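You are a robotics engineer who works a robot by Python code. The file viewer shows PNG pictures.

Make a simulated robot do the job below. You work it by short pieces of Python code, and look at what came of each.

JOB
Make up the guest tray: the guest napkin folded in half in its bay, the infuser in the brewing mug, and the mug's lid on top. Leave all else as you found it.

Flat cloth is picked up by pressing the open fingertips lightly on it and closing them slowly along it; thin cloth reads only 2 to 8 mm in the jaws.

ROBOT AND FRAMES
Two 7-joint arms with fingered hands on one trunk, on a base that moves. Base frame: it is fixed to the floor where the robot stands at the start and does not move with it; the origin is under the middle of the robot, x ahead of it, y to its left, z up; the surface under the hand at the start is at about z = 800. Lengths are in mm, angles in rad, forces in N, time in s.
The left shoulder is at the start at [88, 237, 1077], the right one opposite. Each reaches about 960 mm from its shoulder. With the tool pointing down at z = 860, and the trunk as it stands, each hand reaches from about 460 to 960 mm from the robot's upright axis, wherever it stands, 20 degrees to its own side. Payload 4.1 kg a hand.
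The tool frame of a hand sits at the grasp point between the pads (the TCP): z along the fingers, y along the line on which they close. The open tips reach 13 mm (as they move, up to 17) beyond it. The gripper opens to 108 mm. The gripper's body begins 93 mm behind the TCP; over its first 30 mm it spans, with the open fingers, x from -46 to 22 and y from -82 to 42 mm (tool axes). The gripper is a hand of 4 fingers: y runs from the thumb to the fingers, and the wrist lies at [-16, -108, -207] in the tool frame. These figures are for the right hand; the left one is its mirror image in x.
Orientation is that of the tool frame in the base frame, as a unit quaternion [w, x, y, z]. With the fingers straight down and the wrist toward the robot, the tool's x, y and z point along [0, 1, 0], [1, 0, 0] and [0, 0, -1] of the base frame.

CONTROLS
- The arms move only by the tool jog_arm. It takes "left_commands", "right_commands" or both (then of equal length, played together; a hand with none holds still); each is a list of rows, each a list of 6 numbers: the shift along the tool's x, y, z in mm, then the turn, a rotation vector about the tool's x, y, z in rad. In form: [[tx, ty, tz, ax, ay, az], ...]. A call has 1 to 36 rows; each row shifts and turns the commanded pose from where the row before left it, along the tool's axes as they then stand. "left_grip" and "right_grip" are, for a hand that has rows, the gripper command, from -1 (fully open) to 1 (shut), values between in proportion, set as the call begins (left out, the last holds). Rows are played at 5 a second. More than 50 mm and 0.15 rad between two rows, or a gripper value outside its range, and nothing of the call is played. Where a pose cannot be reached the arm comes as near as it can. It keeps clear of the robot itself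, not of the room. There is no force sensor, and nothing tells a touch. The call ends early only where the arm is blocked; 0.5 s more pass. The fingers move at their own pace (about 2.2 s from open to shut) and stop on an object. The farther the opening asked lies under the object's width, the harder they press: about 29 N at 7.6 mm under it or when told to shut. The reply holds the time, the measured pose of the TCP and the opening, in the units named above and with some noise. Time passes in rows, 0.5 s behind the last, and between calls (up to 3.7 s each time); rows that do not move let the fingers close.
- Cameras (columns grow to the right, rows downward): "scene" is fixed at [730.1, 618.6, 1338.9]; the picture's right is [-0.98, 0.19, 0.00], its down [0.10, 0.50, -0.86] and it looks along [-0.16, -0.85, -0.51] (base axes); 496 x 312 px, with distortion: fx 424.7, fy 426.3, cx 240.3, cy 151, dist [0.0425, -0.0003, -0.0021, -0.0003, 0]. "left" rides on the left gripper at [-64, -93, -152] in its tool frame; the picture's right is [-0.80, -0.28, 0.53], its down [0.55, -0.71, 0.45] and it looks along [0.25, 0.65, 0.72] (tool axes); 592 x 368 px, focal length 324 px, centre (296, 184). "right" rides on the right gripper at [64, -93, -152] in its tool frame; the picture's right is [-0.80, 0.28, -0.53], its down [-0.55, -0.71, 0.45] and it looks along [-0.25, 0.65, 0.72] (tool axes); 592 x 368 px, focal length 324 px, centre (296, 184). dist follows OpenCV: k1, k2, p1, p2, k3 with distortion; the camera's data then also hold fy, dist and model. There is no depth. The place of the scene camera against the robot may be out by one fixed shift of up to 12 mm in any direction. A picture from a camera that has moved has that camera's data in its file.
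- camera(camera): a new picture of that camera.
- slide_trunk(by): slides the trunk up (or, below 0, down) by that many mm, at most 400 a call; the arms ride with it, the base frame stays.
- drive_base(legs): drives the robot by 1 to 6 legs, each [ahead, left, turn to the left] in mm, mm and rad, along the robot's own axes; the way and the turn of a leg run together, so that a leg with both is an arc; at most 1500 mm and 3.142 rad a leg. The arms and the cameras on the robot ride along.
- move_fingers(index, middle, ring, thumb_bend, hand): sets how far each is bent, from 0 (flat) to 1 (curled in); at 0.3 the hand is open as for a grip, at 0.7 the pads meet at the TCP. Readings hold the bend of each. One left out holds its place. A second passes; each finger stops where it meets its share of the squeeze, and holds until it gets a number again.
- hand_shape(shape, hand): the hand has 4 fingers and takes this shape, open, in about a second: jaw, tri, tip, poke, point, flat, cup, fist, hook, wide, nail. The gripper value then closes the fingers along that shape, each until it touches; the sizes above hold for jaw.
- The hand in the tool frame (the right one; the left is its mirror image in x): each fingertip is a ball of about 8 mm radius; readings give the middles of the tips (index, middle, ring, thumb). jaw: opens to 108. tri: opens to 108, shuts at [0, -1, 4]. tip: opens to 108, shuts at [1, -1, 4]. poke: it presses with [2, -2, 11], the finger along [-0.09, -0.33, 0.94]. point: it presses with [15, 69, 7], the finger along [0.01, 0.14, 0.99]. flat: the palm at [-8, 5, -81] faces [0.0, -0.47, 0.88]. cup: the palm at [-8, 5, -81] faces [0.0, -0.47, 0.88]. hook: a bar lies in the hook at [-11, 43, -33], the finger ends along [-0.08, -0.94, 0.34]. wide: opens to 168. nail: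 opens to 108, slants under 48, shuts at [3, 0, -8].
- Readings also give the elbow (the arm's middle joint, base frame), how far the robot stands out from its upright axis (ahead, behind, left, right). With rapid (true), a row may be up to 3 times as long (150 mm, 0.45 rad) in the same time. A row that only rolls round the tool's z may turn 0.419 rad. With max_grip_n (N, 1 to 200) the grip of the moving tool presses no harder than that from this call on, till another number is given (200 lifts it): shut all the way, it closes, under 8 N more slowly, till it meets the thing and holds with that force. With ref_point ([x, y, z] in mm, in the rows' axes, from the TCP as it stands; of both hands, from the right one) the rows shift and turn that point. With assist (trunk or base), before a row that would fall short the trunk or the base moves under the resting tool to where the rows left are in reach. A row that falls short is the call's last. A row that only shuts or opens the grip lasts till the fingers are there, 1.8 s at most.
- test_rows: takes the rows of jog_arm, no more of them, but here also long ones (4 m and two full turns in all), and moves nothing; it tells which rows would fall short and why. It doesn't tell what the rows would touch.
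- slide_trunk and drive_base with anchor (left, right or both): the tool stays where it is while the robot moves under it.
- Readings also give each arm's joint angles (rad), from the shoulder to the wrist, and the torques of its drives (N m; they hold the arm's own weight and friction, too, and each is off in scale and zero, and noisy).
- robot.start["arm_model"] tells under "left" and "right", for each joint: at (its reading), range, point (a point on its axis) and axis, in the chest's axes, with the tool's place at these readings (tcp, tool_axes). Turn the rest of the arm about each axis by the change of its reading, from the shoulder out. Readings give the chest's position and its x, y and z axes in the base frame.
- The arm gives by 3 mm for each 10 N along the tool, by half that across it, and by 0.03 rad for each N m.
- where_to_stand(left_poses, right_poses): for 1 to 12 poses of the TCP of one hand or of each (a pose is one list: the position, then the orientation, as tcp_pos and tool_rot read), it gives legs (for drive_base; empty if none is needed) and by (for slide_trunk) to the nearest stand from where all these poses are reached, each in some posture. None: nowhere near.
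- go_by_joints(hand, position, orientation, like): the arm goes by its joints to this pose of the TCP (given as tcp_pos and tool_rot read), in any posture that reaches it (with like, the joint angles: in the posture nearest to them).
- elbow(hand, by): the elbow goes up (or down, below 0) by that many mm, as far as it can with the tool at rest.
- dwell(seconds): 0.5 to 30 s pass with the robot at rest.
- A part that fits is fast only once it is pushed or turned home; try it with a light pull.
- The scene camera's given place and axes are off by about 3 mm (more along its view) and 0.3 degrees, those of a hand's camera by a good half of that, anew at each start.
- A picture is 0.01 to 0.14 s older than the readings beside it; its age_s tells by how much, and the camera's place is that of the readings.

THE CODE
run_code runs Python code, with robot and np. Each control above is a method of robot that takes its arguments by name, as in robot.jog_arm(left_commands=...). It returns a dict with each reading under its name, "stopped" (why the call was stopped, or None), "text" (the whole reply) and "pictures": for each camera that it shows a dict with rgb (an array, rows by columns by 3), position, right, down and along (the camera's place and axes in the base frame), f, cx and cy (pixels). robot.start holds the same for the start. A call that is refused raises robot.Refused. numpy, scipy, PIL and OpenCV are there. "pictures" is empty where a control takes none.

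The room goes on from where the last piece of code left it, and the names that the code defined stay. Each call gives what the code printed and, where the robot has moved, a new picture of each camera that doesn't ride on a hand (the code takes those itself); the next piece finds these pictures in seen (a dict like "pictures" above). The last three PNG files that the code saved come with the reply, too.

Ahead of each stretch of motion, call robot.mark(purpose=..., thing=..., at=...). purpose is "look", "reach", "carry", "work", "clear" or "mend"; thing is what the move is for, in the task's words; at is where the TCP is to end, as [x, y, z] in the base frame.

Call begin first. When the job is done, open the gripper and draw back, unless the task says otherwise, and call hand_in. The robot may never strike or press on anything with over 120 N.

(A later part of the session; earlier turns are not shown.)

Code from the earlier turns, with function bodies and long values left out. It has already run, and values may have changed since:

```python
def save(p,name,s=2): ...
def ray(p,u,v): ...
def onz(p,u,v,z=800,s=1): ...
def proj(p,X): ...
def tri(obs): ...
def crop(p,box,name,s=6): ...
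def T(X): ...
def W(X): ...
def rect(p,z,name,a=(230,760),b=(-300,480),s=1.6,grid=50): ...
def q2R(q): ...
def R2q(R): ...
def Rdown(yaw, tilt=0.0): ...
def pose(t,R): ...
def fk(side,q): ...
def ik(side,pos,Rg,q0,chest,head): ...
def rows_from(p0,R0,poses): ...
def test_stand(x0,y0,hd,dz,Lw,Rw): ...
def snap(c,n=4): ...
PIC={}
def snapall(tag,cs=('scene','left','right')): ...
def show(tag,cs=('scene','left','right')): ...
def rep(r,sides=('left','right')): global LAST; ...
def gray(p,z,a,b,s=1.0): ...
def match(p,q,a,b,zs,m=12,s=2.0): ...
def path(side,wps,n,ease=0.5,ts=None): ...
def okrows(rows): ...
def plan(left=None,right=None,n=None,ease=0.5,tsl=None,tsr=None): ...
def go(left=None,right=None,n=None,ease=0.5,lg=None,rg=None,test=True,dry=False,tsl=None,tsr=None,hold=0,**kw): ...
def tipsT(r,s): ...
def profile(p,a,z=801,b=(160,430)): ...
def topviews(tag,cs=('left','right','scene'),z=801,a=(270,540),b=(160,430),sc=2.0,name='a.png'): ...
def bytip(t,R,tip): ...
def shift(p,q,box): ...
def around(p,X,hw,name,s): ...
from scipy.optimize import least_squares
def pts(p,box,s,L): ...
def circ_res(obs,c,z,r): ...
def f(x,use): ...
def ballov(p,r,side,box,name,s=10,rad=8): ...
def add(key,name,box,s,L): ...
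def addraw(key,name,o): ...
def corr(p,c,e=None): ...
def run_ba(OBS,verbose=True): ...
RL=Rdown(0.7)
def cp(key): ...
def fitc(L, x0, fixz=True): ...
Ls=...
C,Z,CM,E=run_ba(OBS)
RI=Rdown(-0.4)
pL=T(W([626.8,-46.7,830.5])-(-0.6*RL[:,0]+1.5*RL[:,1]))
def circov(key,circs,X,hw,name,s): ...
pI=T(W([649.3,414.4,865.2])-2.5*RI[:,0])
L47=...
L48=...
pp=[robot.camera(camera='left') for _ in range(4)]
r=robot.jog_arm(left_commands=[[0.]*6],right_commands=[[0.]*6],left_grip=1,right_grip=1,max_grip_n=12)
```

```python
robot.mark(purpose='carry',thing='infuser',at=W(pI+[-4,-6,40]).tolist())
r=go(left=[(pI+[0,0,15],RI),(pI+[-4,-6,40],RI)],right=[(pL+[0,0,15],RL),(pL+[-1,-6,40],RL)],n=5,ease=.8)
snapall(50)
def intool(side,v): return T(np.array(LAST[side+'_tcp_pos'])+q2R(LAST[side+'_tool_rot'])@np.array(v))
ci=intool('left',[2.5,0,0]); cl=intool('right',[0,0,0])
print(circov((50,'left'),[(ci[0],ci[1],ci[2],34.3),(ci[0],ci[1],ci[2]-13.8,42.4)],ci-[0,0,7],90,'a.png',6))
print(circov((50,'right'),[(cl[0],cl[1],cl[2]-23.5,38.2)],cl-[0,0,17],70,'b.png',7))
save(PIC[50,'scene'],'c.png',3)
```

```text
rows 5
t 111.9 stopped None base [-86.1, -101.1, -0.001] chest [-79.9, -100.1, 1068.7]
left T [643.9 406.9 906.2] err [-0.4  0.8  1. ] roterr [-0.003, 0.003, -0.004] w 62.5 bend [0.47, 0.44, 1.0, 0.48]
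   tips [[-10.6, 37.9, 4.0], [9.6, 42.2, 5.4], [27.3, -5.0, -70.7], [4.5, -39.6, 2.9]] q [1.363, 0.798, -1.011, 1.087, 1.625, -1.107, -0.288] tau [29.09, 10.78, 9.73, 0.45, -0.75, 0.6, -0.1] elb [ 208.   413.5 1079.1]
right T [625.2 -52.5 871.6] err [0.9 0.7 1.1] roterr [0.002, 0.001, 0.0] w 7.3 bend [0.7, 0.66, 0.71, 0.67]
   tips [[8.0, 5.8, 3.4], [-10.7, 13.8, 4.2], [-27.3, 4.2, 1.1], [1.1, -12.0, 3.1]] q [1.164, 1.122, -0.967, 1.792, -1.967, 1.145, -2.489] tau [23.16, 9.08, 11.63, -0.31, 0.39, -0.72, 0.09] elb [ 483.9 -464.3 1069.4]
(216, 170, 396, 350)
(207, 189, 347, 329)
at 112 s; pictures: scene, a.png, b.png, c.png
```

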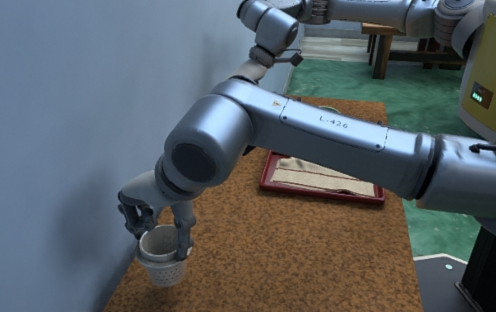

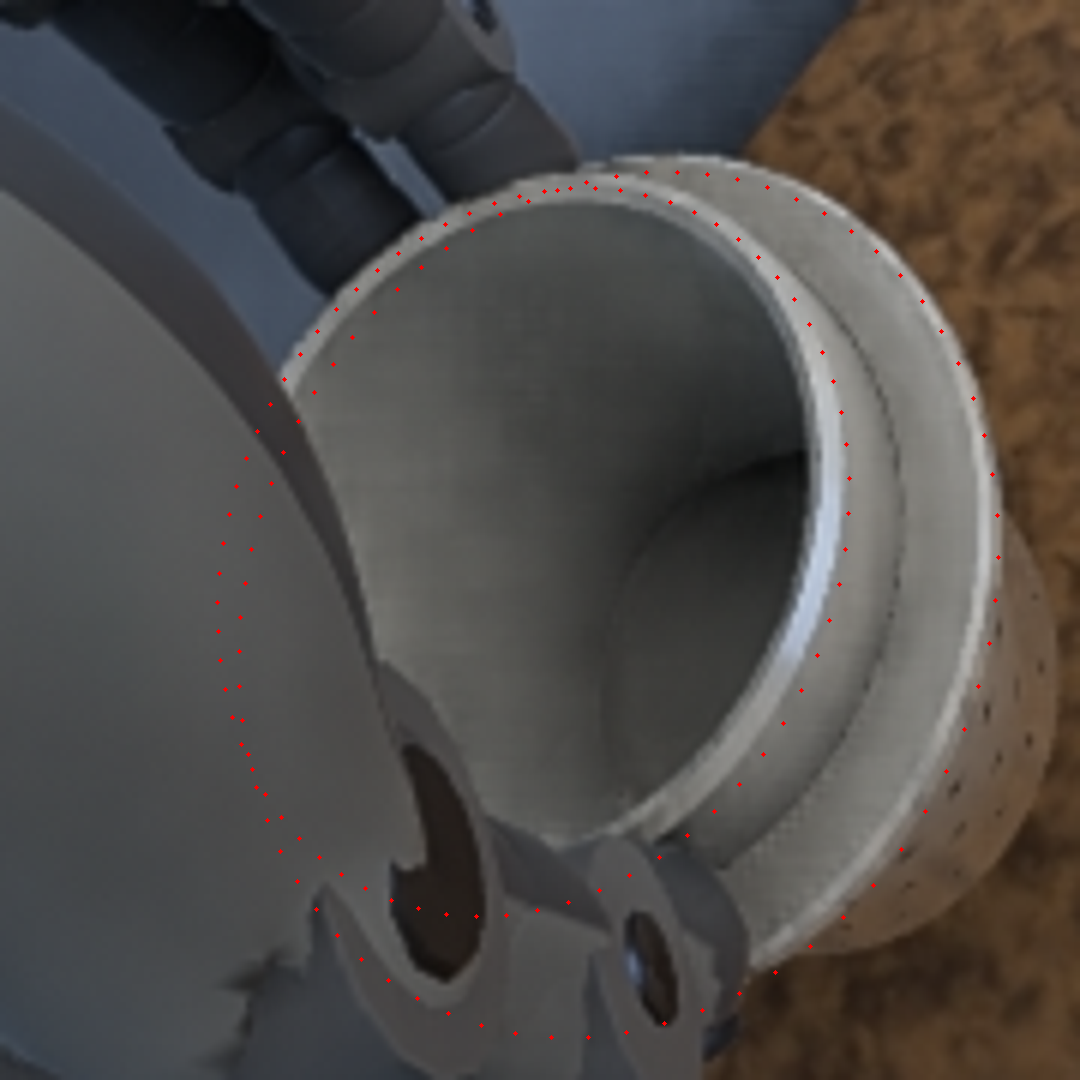

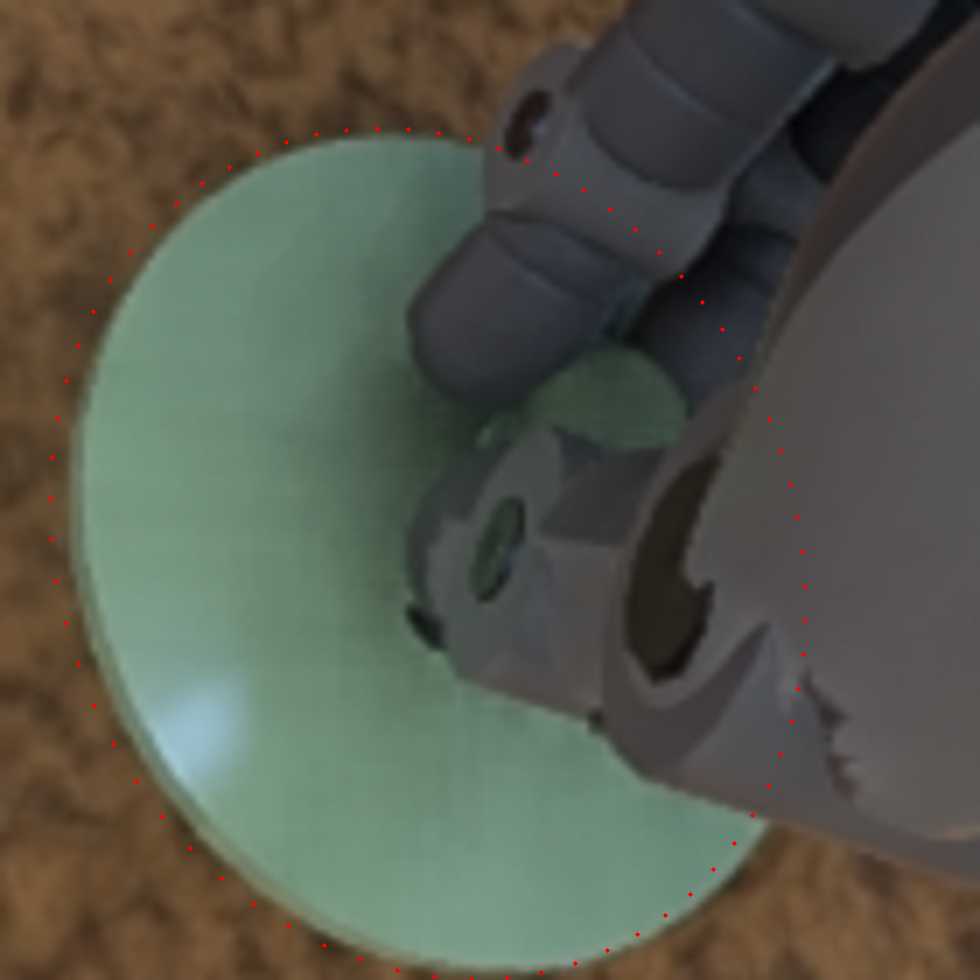

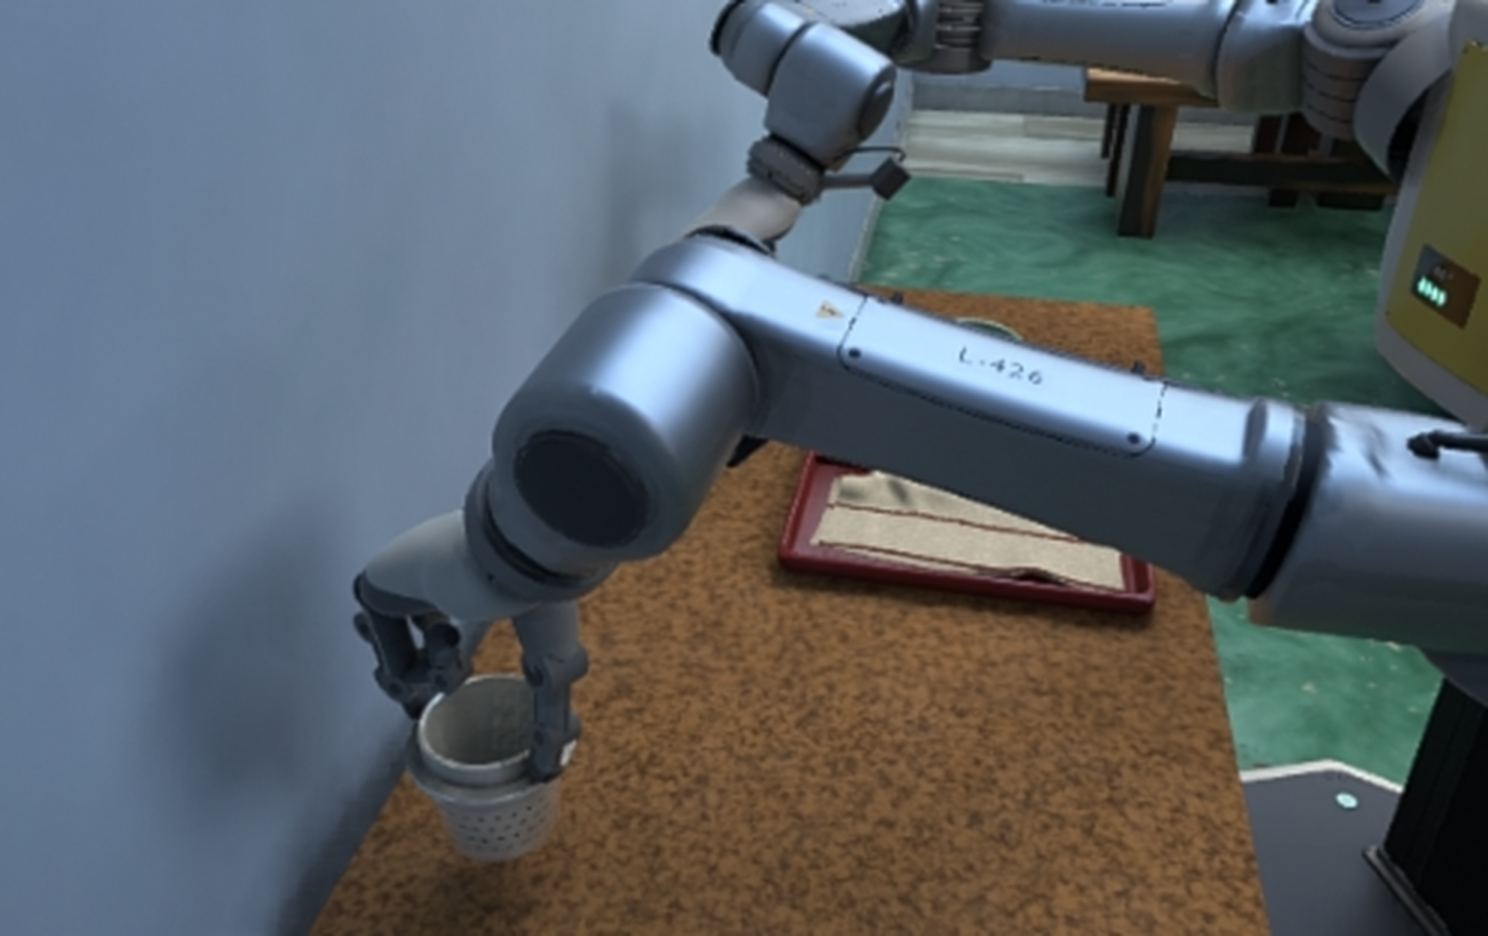

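```python
def fit3(L,x0,verbose=True,prior=None):
    # L: (key,box,s,points,dz,r); x = centre(table), lean of the axis toward +a, +b
    def f(x):
        nrm=np.array([x[3],x[4],1.]);nrm/=np.linalg.norm(nrm);o=[]
        for key,box,s,P,dz,r_ in L:
            p=cp(key);c=x[:3]+dz*nrm
            for _,u,v in pts(p,box,s,P):
                O,d=ray(p,u,v);O=T(O);d=T(d);X=O+d*((c-O)@nrm)/(d@nrm);n=X-c;rr=np.linalg.norm(n);n/=rr
                m=np.cross(d,np.cross(nrm,n));m/=np.linalg.norm(m);Y=c+n*r_
                o.append(abs((Y-O)@m)*np.sign(rr-r_)/np.linalg.norm(Y-O)*p['f']/.4)
        if prior: o+=list(prior(x,nrm))
        return np.array(o)
    s=least_squares(f,list(x0)+[0.,0.],x_scale='jac');sd=np.sqrt(np.diag(np.linalg.pinv(s.jac.T@s.jac)))
    if verbose: print('c',s.x[:3],'lean',np.round(s.x[3:],3).tolist(),'sd',np.round(sd,3).tolist(),'rms',np.std(s.fun).round(2))
    return s.x
def totool(side,X): return q2R(LAST[side+'_tool_rot']).T@(W(X)-np.array(LAST[side+'_tcp_pos']))
crop(PIC[50,'left'],(216,170,396,350),'a.png',6); crop(PIC[50,'right'],(207,189,347,335),'b.png',7); crop(PIC[50,'scene'],(125,210,205,295),'c.png',12)
```

```text
at 112 s; pictures: a.png, b.png, c.png
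```

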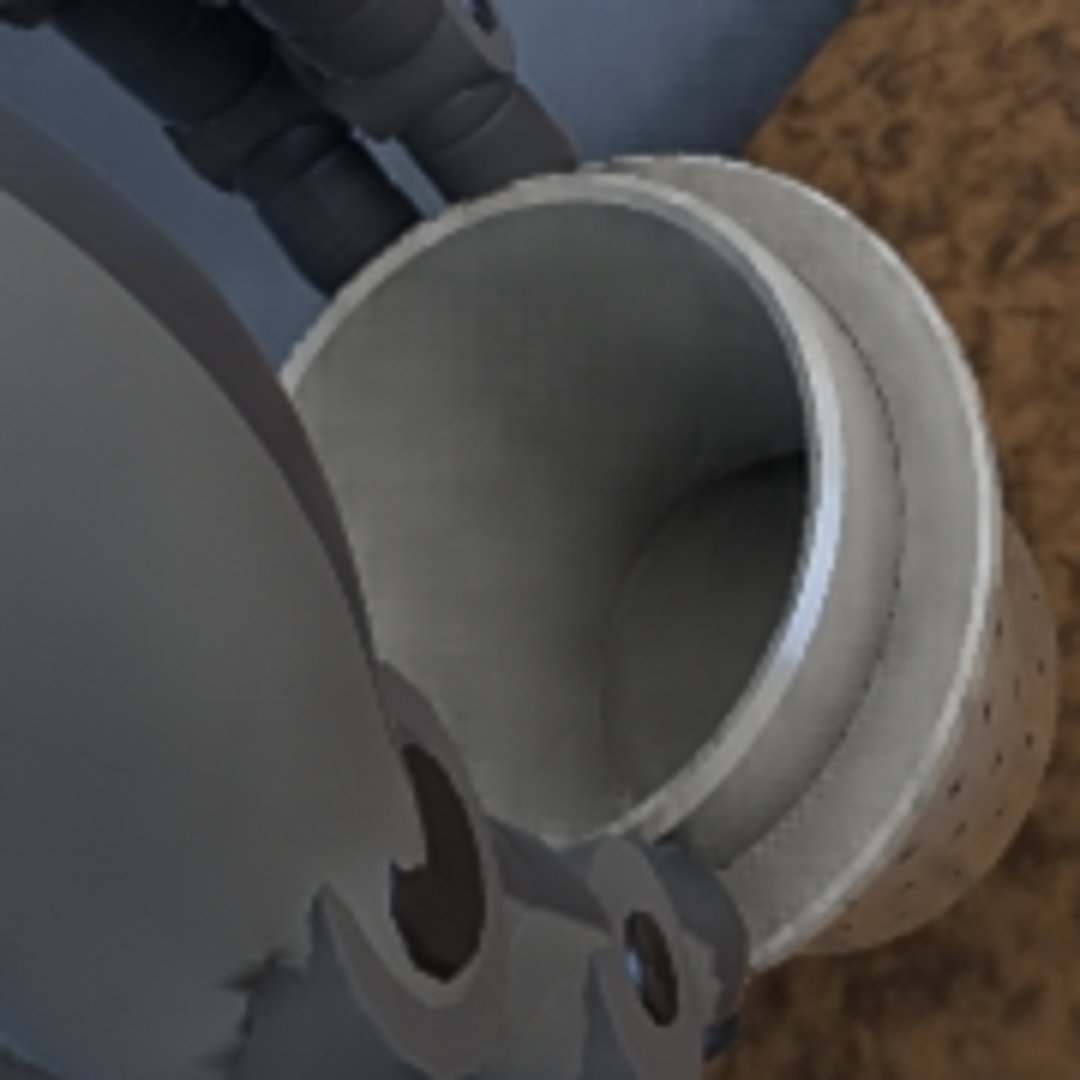

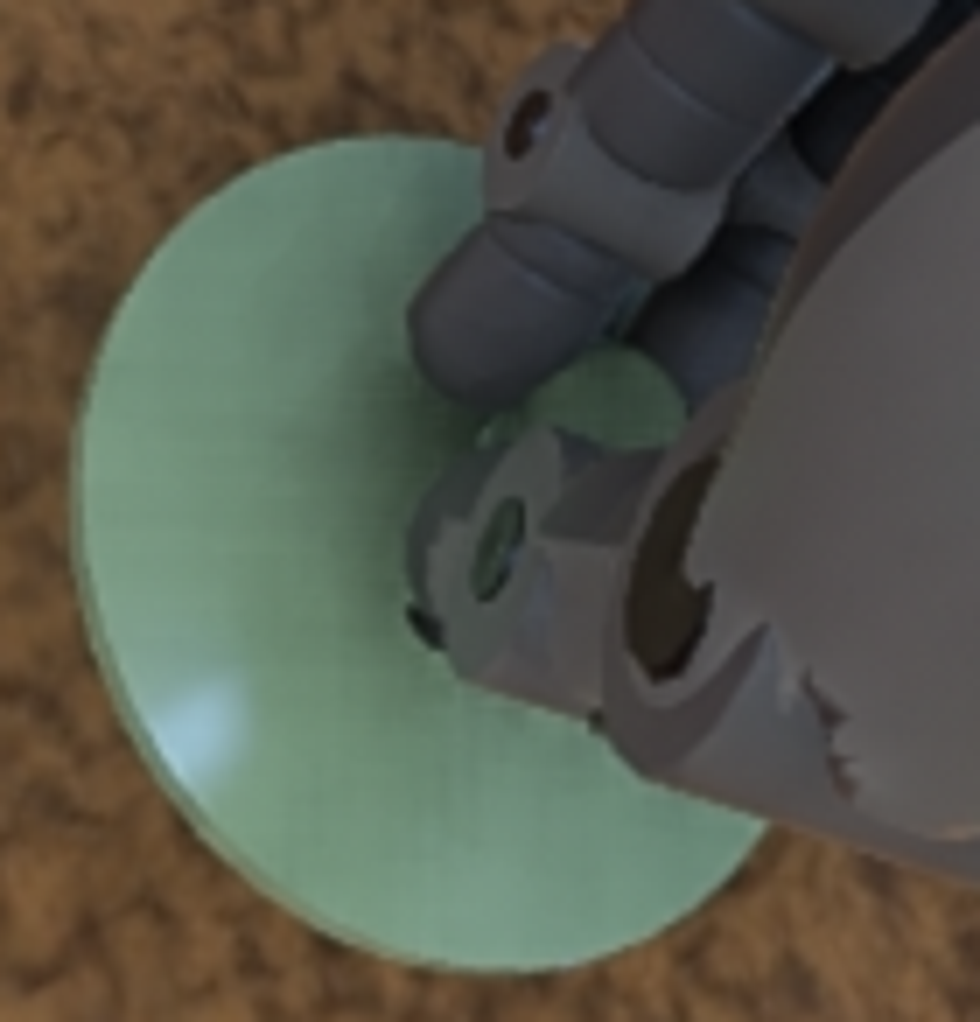

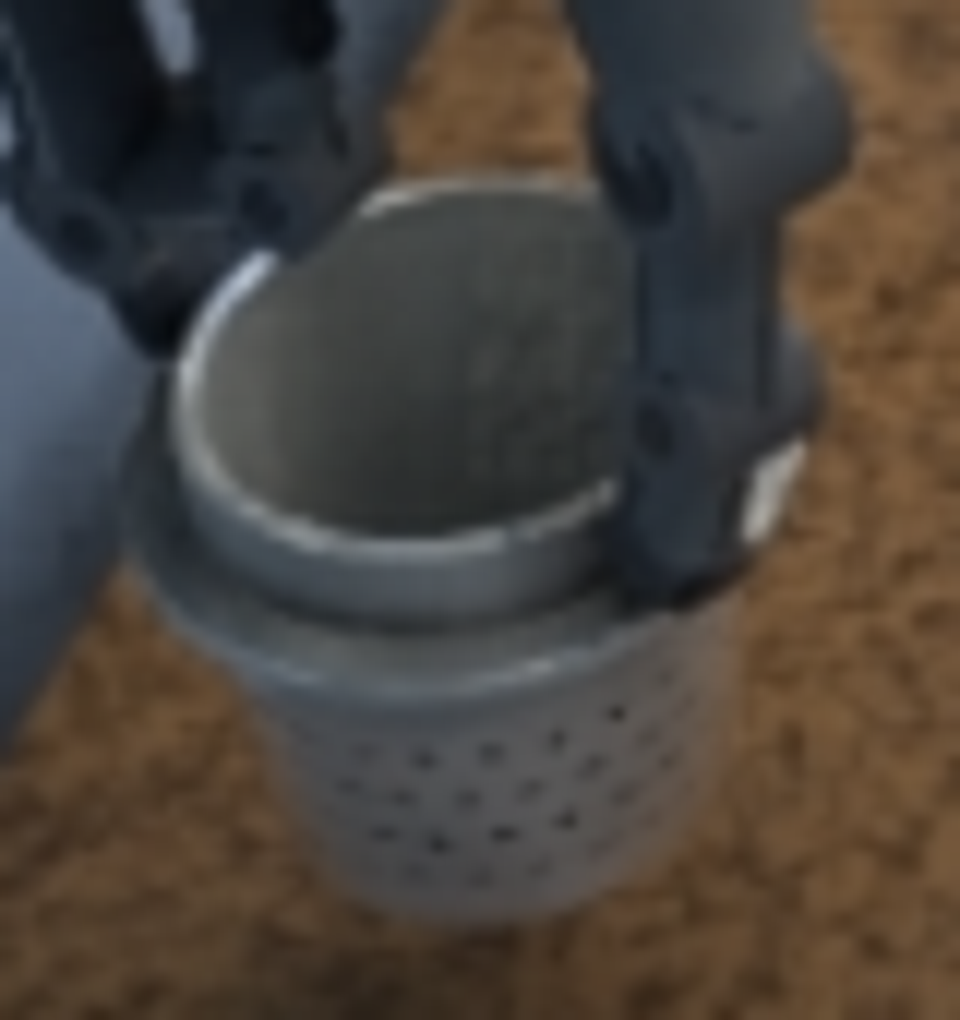

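```python
LI=[((50,'left'),(216,170),6,[(280,375),(350,280),(450,205),(570,173),(700,197),(795,280),(838,400),(843,500),(815,630),(745,745),(660,830)],0,34.3),
    ((50,'left'),(216,170),6,[(600,162),(680,154),(790,180),(900,255),(975,375),(1002,520),(985,660),(930,790),(840,910),(765,968)],-13.8,42.4),
    ((50,'left'),(216,170),6,[(820,300),(880,400),(902,500),(890,620),(845,730),(770,830)],-11.8,34.2)]
LB=[((50,'left'),(216,170),6,[(1035,580),(1058,680),(1040,780),(985,875),(900,935),(830,955)],-64.5,30)]
LS=[((50,'scene'),(125,210),12,[(175,400),(200,315),(255,252),(380,195),(490,177),(590,185),(610,500),(520,542),(400,560),(280,540),(205,480)],0,34.3),
    ((50,'scene'),(125,210),12,[(120,500),(150,590),(240,668),(400,705),(540,680),(640,632),(765,535),(805,455)],-13.8,42.4)]
x=fit3(LI,ci); print(totool('left',x[:3])); x=fit3(LI+LS,ci); print(totool('left',x[:3])); xi=x
x=fit3(LI+LS+LB,ci)
LL=[((50,'right'),(207,189),7,[(470,146),(380,133),(280,158),(180,230),(110,340),(80,470),(95,600),(150,740),(240,860),(370,945),(500,973),(620,950),(710,895),(765,825)],0,38.2)]
x=fit3(LL,cl-[0,0,23]); print(totool('right',x[:3]))
LL0=[((47,'right'),(208,187),7,[(470,138),(380,126),(280,150),(170,222),(95,330),(62,480),(80,620),(140,765),(240,885),(370,958),(460,972),(630,215),(755,380)],0,38.2)]
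x=fit3(LL0,[627,-46,809])
```

```text
c [644.  408.  909.6] lean [0.033, 0.005] sd [0.32, 0.088, 0.595, 0.006, 0.007] rms 0.85
[ 1.  -0.4 -3.4]
c [645.7 408.  906.3] lean [0.011, 0.026] sd [0.153, 0.084, 0.249, 0.005, 0.005] rms 1.38
[ 1.8  1.1 -0.1]
c [645.3 408.1 906.8] lean [0.023, 0.012] sd [0.131, 0.084, 0.222, 0.002, 0.003] rms 1.48
c [627.7 -53.3 847.5] lean [0.027, 0.015] sd [0.368, 0.101, 0.512, 0.015, 0.009] rms 0.49
[-2.3  1.4 24.1]
c [627.9 -47.1 807.5] lean [-0.009, -0.03] sd [0.538, 0.185, 1.06, 0.011, 0.015] rms 0.56
at 112 s; pictures: none, as the robot has not moved
```

```python
RM=Rdown(-0.8); IO=np.array([1.8,1.0,-0.3])
def overmug(z,c=(429,-93.8),R=None,off=None):
    R=RM if R is None else R; off=IO if off is None else off
    return (T(W([c[0],c[1],z])-R@off),R)
wl=[([615,340,965],Rdown(-0.45)),([490,50,1005],Rdown(-0.72)),overmug(986)]
RW=Rdown(0.9)
wr=[([610,-110,925],Rdown(0.75)),([490,-280,990],RW)]
robot.mark(purpose='carry',thing='infuser',at=W(wl[-1][0]).tolist())
r=go(left=wl,right=wr,n=18,ease=.8)
snapall(51); show(51)
```

```text
rows 18
t 117.0 stopped None base [-86.1, -101.1, -0.001] chest [-83.1, -101.3, 1066.6]
left T [426.4 -94.8 985.6] err [-0.7 -0.4 -0.1] roterr [-0.003, -0.002, 0.001] w 62.3 bend [0.47, 0.44, 1.0, 0.48]
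   tips [[-10.6, 37.9, 4.0], [9.2, 42.4, 3.8], [27.3, -5.0, -70.7], [4.5, -39.6, 2.9]] q [1.595, 0.552, -1.103, 2.218, 1.271, -1.213, 0.874] tau [21.2, 8.17, 11.33, -1.78, -1.51, 0.43, -0.02] elb [ 277.4  326.3 1131.6]
right T [ 491.6 -279.1  989.7] err [ 1.6  0.9 -0.3] roterr [0.004, -0.001, -0.004] w 6.2 bend [0.7, 0.66, 0.71, 0.67]
   tips [[9.5, 6.1, 4.1], [-8.7, 13.1, 3.8], [-27.3, 4.2, 1.1], [1.1, -12.0, 3.1]] q [0.152, 1.51, 0.335, 2.135, -1.447, 1.36, -3.0] tau [10.16, 16.29, 9.97, -2.1, 0.74, -0.85, -0.02] elb [ 310.1 -648.8 1061.8]
at 117 s; pictures: scene, scene.png, left.png, right.png
```

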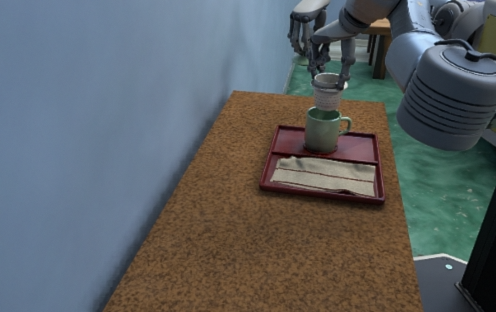

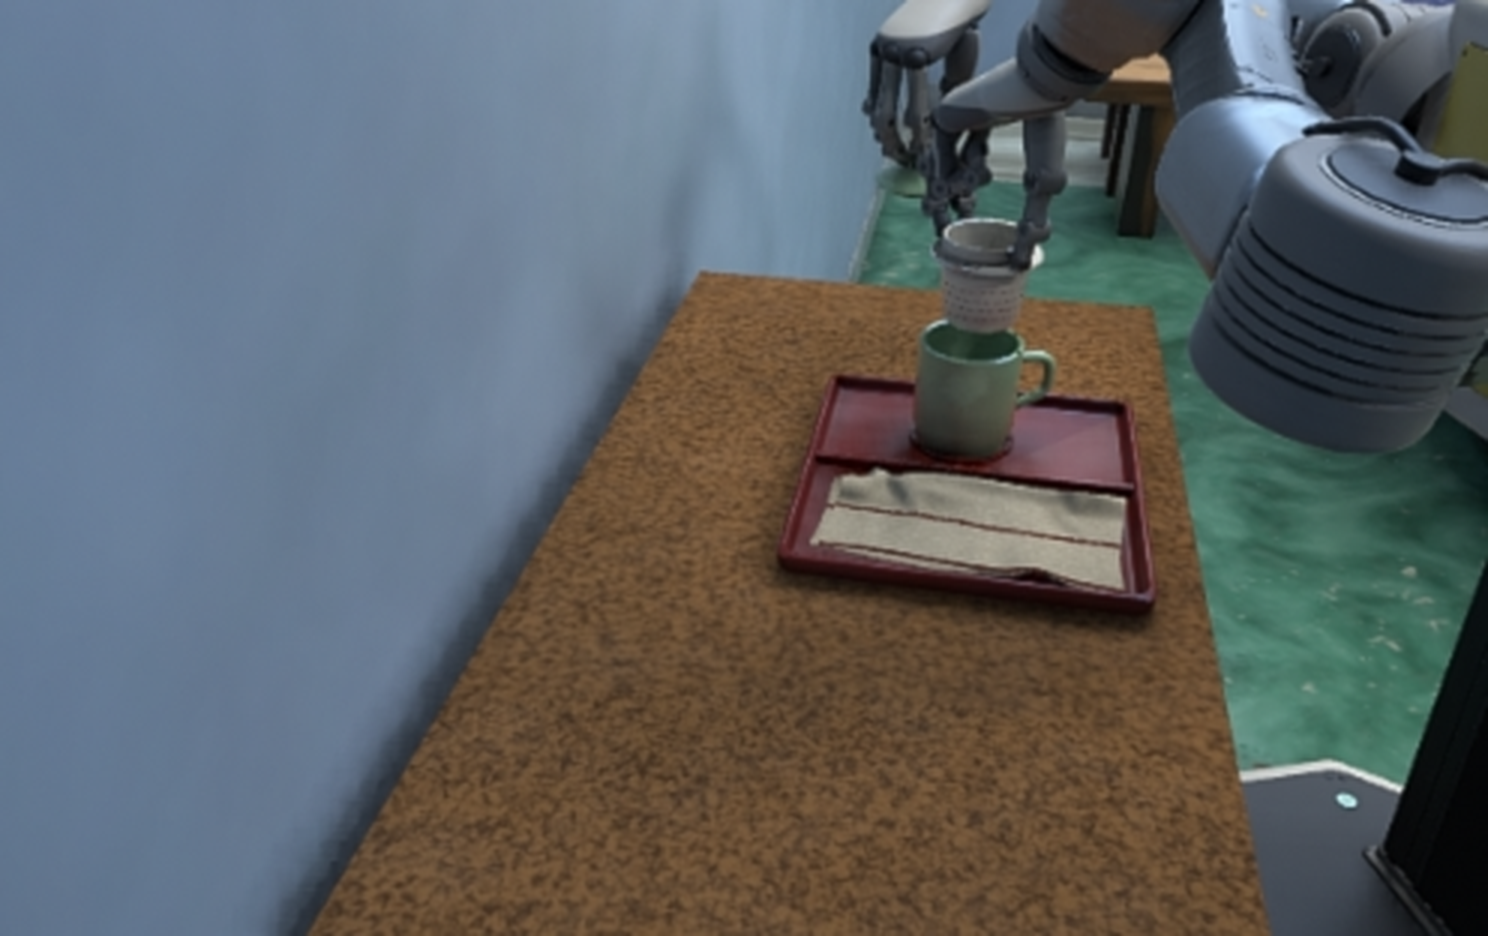

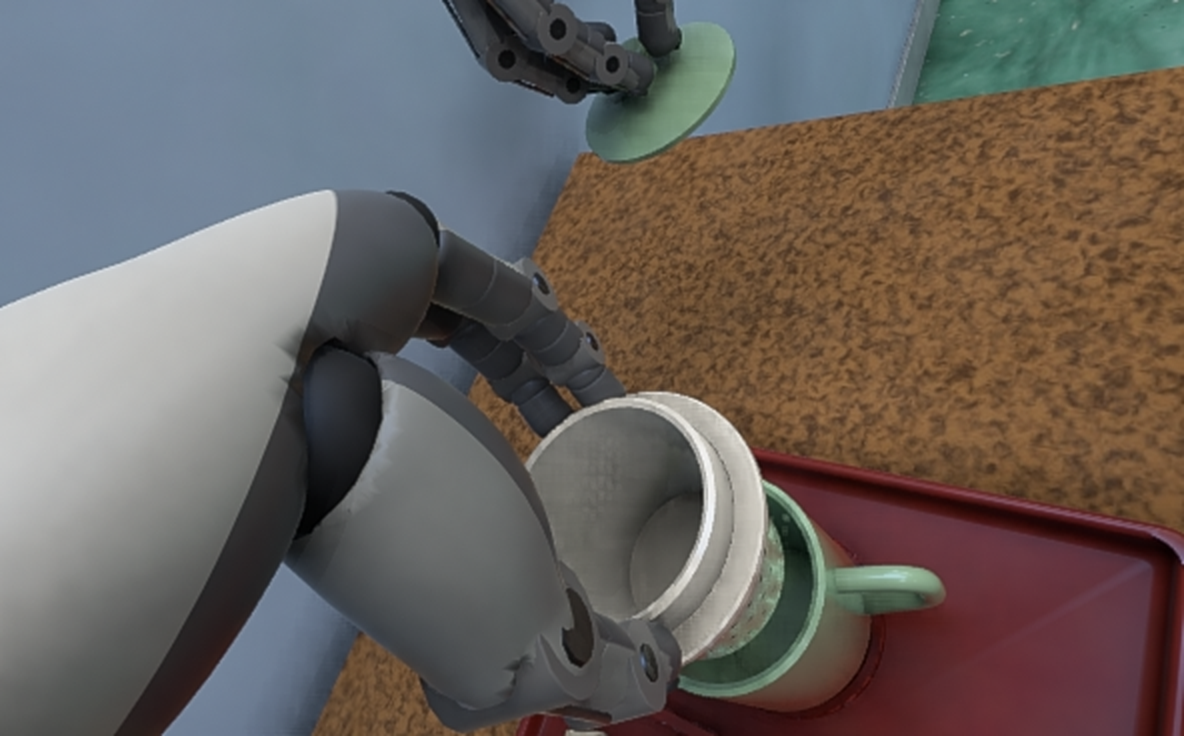

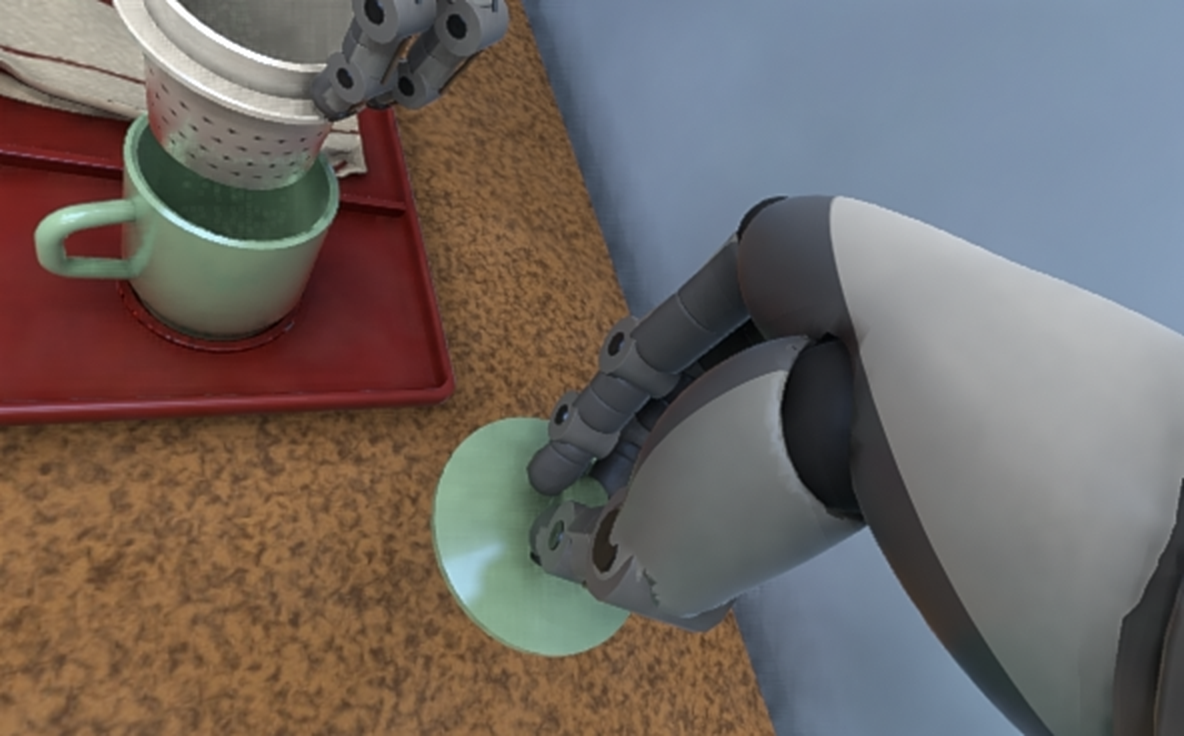

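```python
ci=intool('left',IO); print(ci)
cs=[(ci[0],ci[1],ci[2],34.3),(ci[0],ci[1],ci[2]-13.8,42.4),(ci[0],ci[1],ci[2]-65,29),(429,-93.8,899.7,41.1)]
print(circov((51,'left'),cs,[429,-94,940],100,'a.png',5))
print(circov((51,'right'),cs,[429,-94,925],78,'b.png',6))
print(circov((51,'scene'),cs,[429,-94,930],36,'c.png',14))
```

```text
[428.3 -94.2 985.9]
(234, 175, 434, 375)
(45, -13, 201, 142)
(288, 65, 360, 137)
at 117 s; pictures: a.png, b.png, c.png
```

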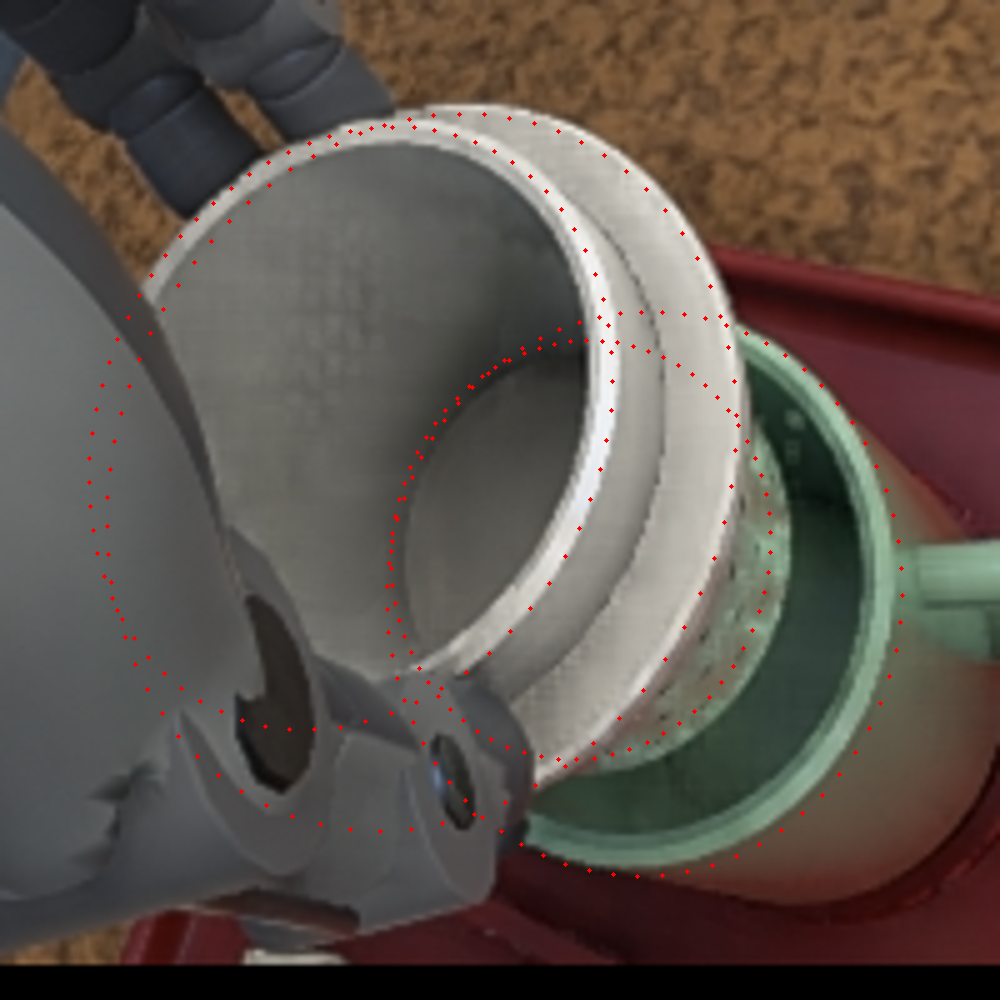

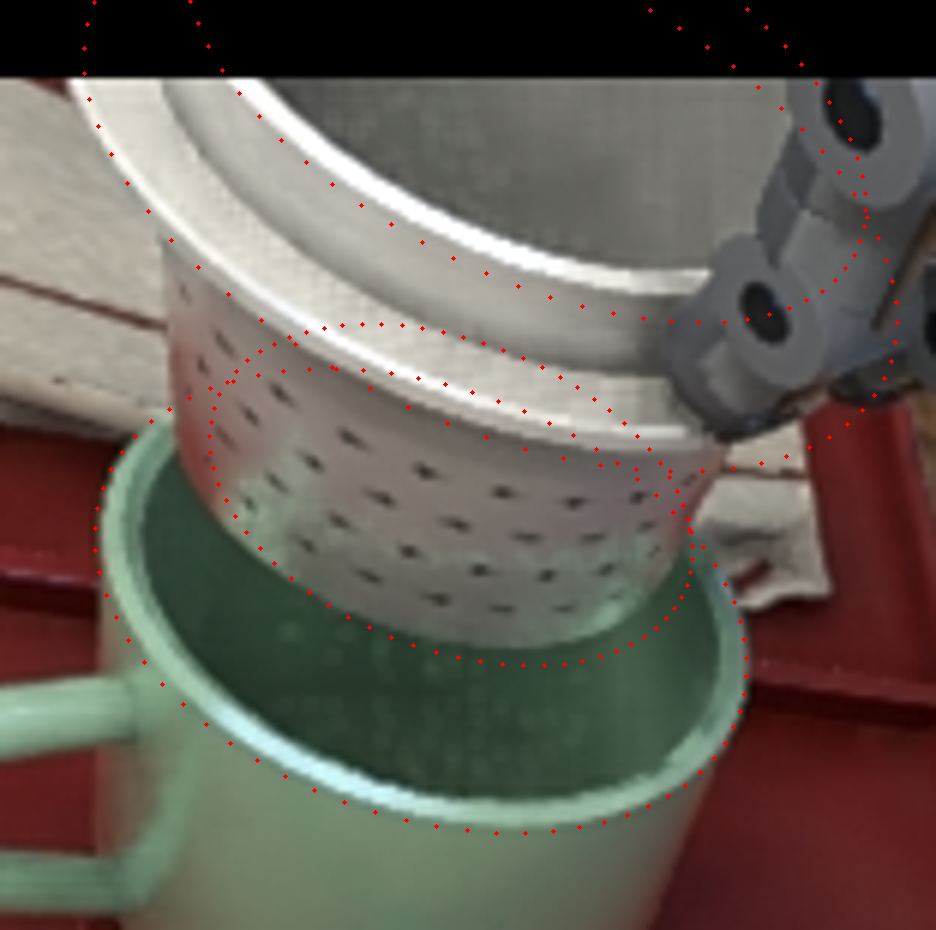

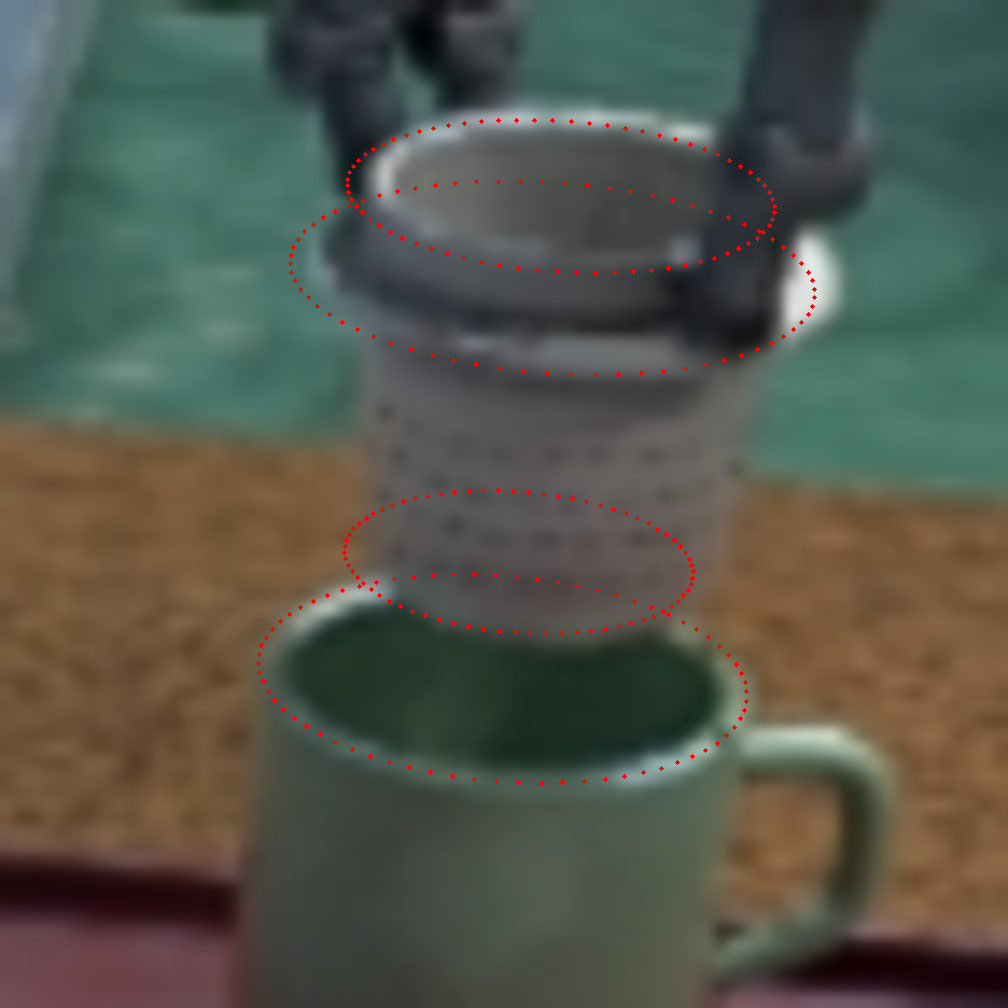

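```python
def joint(LA,LB_,xa,xb,extra=None,verbose=True,leanB=False):
    # two stacks of circles (held A with lean, fixed B upright), per-picture pose errors free with priors
    keys=sorted({l[0] for l in LA+LB_},key=str)
    RY={id(l):np.array([np.stack([PIC[l[0]][k] for k in('right','down','along')])@ray(PIC[l[0]],u,v)[1] for _,u,v in pts(None,l[1],l[2],l[3])]) for l in LA+LB_}
    def f(x):
        o=[];Ee={k:x[10+6*i:16+6*i] for i,k in enumerate(keys)}
        for L_,c0,ln in ((LA,x[:3],x[3:5]),(LB_,x[5:8],x[8:10])):
            nrm=np.r_[ln,1.];nrm/=np.linalg.norm(nrm)
            for l in L_:
                key,box,s,P,dz,r_=l[:6];sg=l[6] if len(l)>6 else .5
                p=corr(PIC[key],CM[key[1]],Ee[key]);D=T(RY[id(l)]@np.stack([p['right'],p['down'],p['along']]));O=T(p['position']);c=c0+dz*nrm
                X=O+D*(((c-O)@nrm)/(D@nrm))[:,None];n=X-c;rr=np.linalg.norm(n,axis=1);n/=rr[:,None]
                m=np.cross(D,np.cross(nrm,n));m/=np.linalg.norm(m,axis=1,keepdims=True);Y=c+n*r_
                o+=list(np.abs(((Y-O)*m).sum(1))*np.sign(rr-r_)/np.linalg.norm(Y-O,axis=1)*p['f']/sg)
        for k in keys: o+=list(Ee[k]/np.array([1.5,1.5,2,.003,.003,.003] if k[1]!='scene' else [1.5,1.5,3,.001,.001,.001]))
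        o+=list(x[8:10]/(.05 if leanB else .002))
        return np.array(o)
    s=least_squares(f,np.r_[xa,0,0,xb,0,0,np.zeros(6*len(keys))],x_scale='jac');Cv=np.linalg.pinv(s.jac.T@s.jac);x=s.x
    d=x[:3]-x[5:8];sd=np.sqrt([Cv[i,i]+Cv[i+5,i+5]-2*Cv[i,i+5] for i in range(3)])
    if verbose: print('A',x[:3],'lean',np.round(x[3:5],3).tolist(),'+-',np.round(np.sqrt(np.diag(Cv))[3:5],3).tolist(),'B',x[5:8],np.round(x[8:10],3).tolist(),'A-B',d,'+-',sd,'rms',np.std(s.fun).round(2))
    return x
kl,bl=(51,'left'),(234,175);kr,br=(51,'right'),(45,-13);ks,bs_=(51,'scene'),(288,65)
LA=[(kl,bl,5,[(141,287),(200,207),(285,147),(400,118),(500,143),(575,210),(613,300),(620,385),(598,490),(540,590),(465,665)],0,34.3),
    (kl,bl,5,[(420,108),(480,104),(570,123),(660,185),(720,280),(748,410),(735,520),(690,630),(615,728),(545,780)],-13.8,42.4),
    (kl,bl,5,[(600,232),(645,295),(665,390),(655,490),(615,585),(555,665)],-11.8,34.2),
    (kl,bl,5,[(770,455),(792,540),(778,620),(740,690),(670,750),(600,772)],-64,28.5,2.),
    (kr,br,6,[(228,85),(300,155),(400,218),(500,262),(600,288),(680,297)],0,34.3),
    (kr,br,6,[(68,85),(110,155),(190,250),(300,333),(420,395),(550,435),(680,452)],-14.3,42.4,1.),
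    (kr,br,6,[(162,90),(210,165),(300,255),(420,328),(550,365),(650,376)],-11.8,34.2,1.),
    (kr,br,6,[(230,535),(320,598),(420,635),(520,648),(610,632),(665,590)],-64,28.5,2.),
    (ks,bs_,14,[(368,180),(410,130),(540,110),(700,130),(450,245),(560,267)],0,34.3),
    (ks,bs_,14,[(312,250),(370,322),(500,362),(620,374),(820,322),(840,275)],-13.8,42.4)]
LM=[(kl,bl,5,[(745,327),(810,375),(865,460),(892,580),(875,680),(820,775),(730,843),(620,867),(535,848)],0,41.1),
    (kl,bl,5,[(750,362),(810,420),(850,500),(863,590),(845,680),(790,765),(710,820),(615,838),(540,820)],0,36.7),
    (kr,br,6,[(160,420),(115,465),(101,530),(130,625),(210,718),(340,795),(500,826),(640,802),(725,735),(747,660),(725,590)],0,41.1),
    (kr,br,6,[(165,470),(142,530),(165,615),(240,700),(360,770),(500,801),(620,783),(695,730),(720,660),(700,590)],0,36.7),
    (ks,bs_,14,[(288,668),(330,622),(420,755),(540,770),(660,752),(718,695),(680,645),(320,715)],0,36.7)]
x=joint(LA,LM,ci,[429,-93.8,899.7]); xj=x
print('infuser in tool',totool('left',x[:3]))
crop(PIC[51,'left'],(280,0,380,95),'a.png',10); crop(PIC[51,'scene'],(282,35,326,75),'b.png',20); crop(PIC[51,'right'],(207,189,347,335),'c.png',7)
```

```text
A [425.6 -93.3 987.9] lean [0.017, -0.001] +- [0.006, 0.006] B [429.4 -93.  899.8] [0.0, -0.0] A-B [-3.8 -0.3 88.1] +- [0.3 0.3 0.4] rms 0.7
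infuser in tool [ 0.5 -1.6 -2.3]
at 117 s; pictures: a.png, b.png, c.png
```

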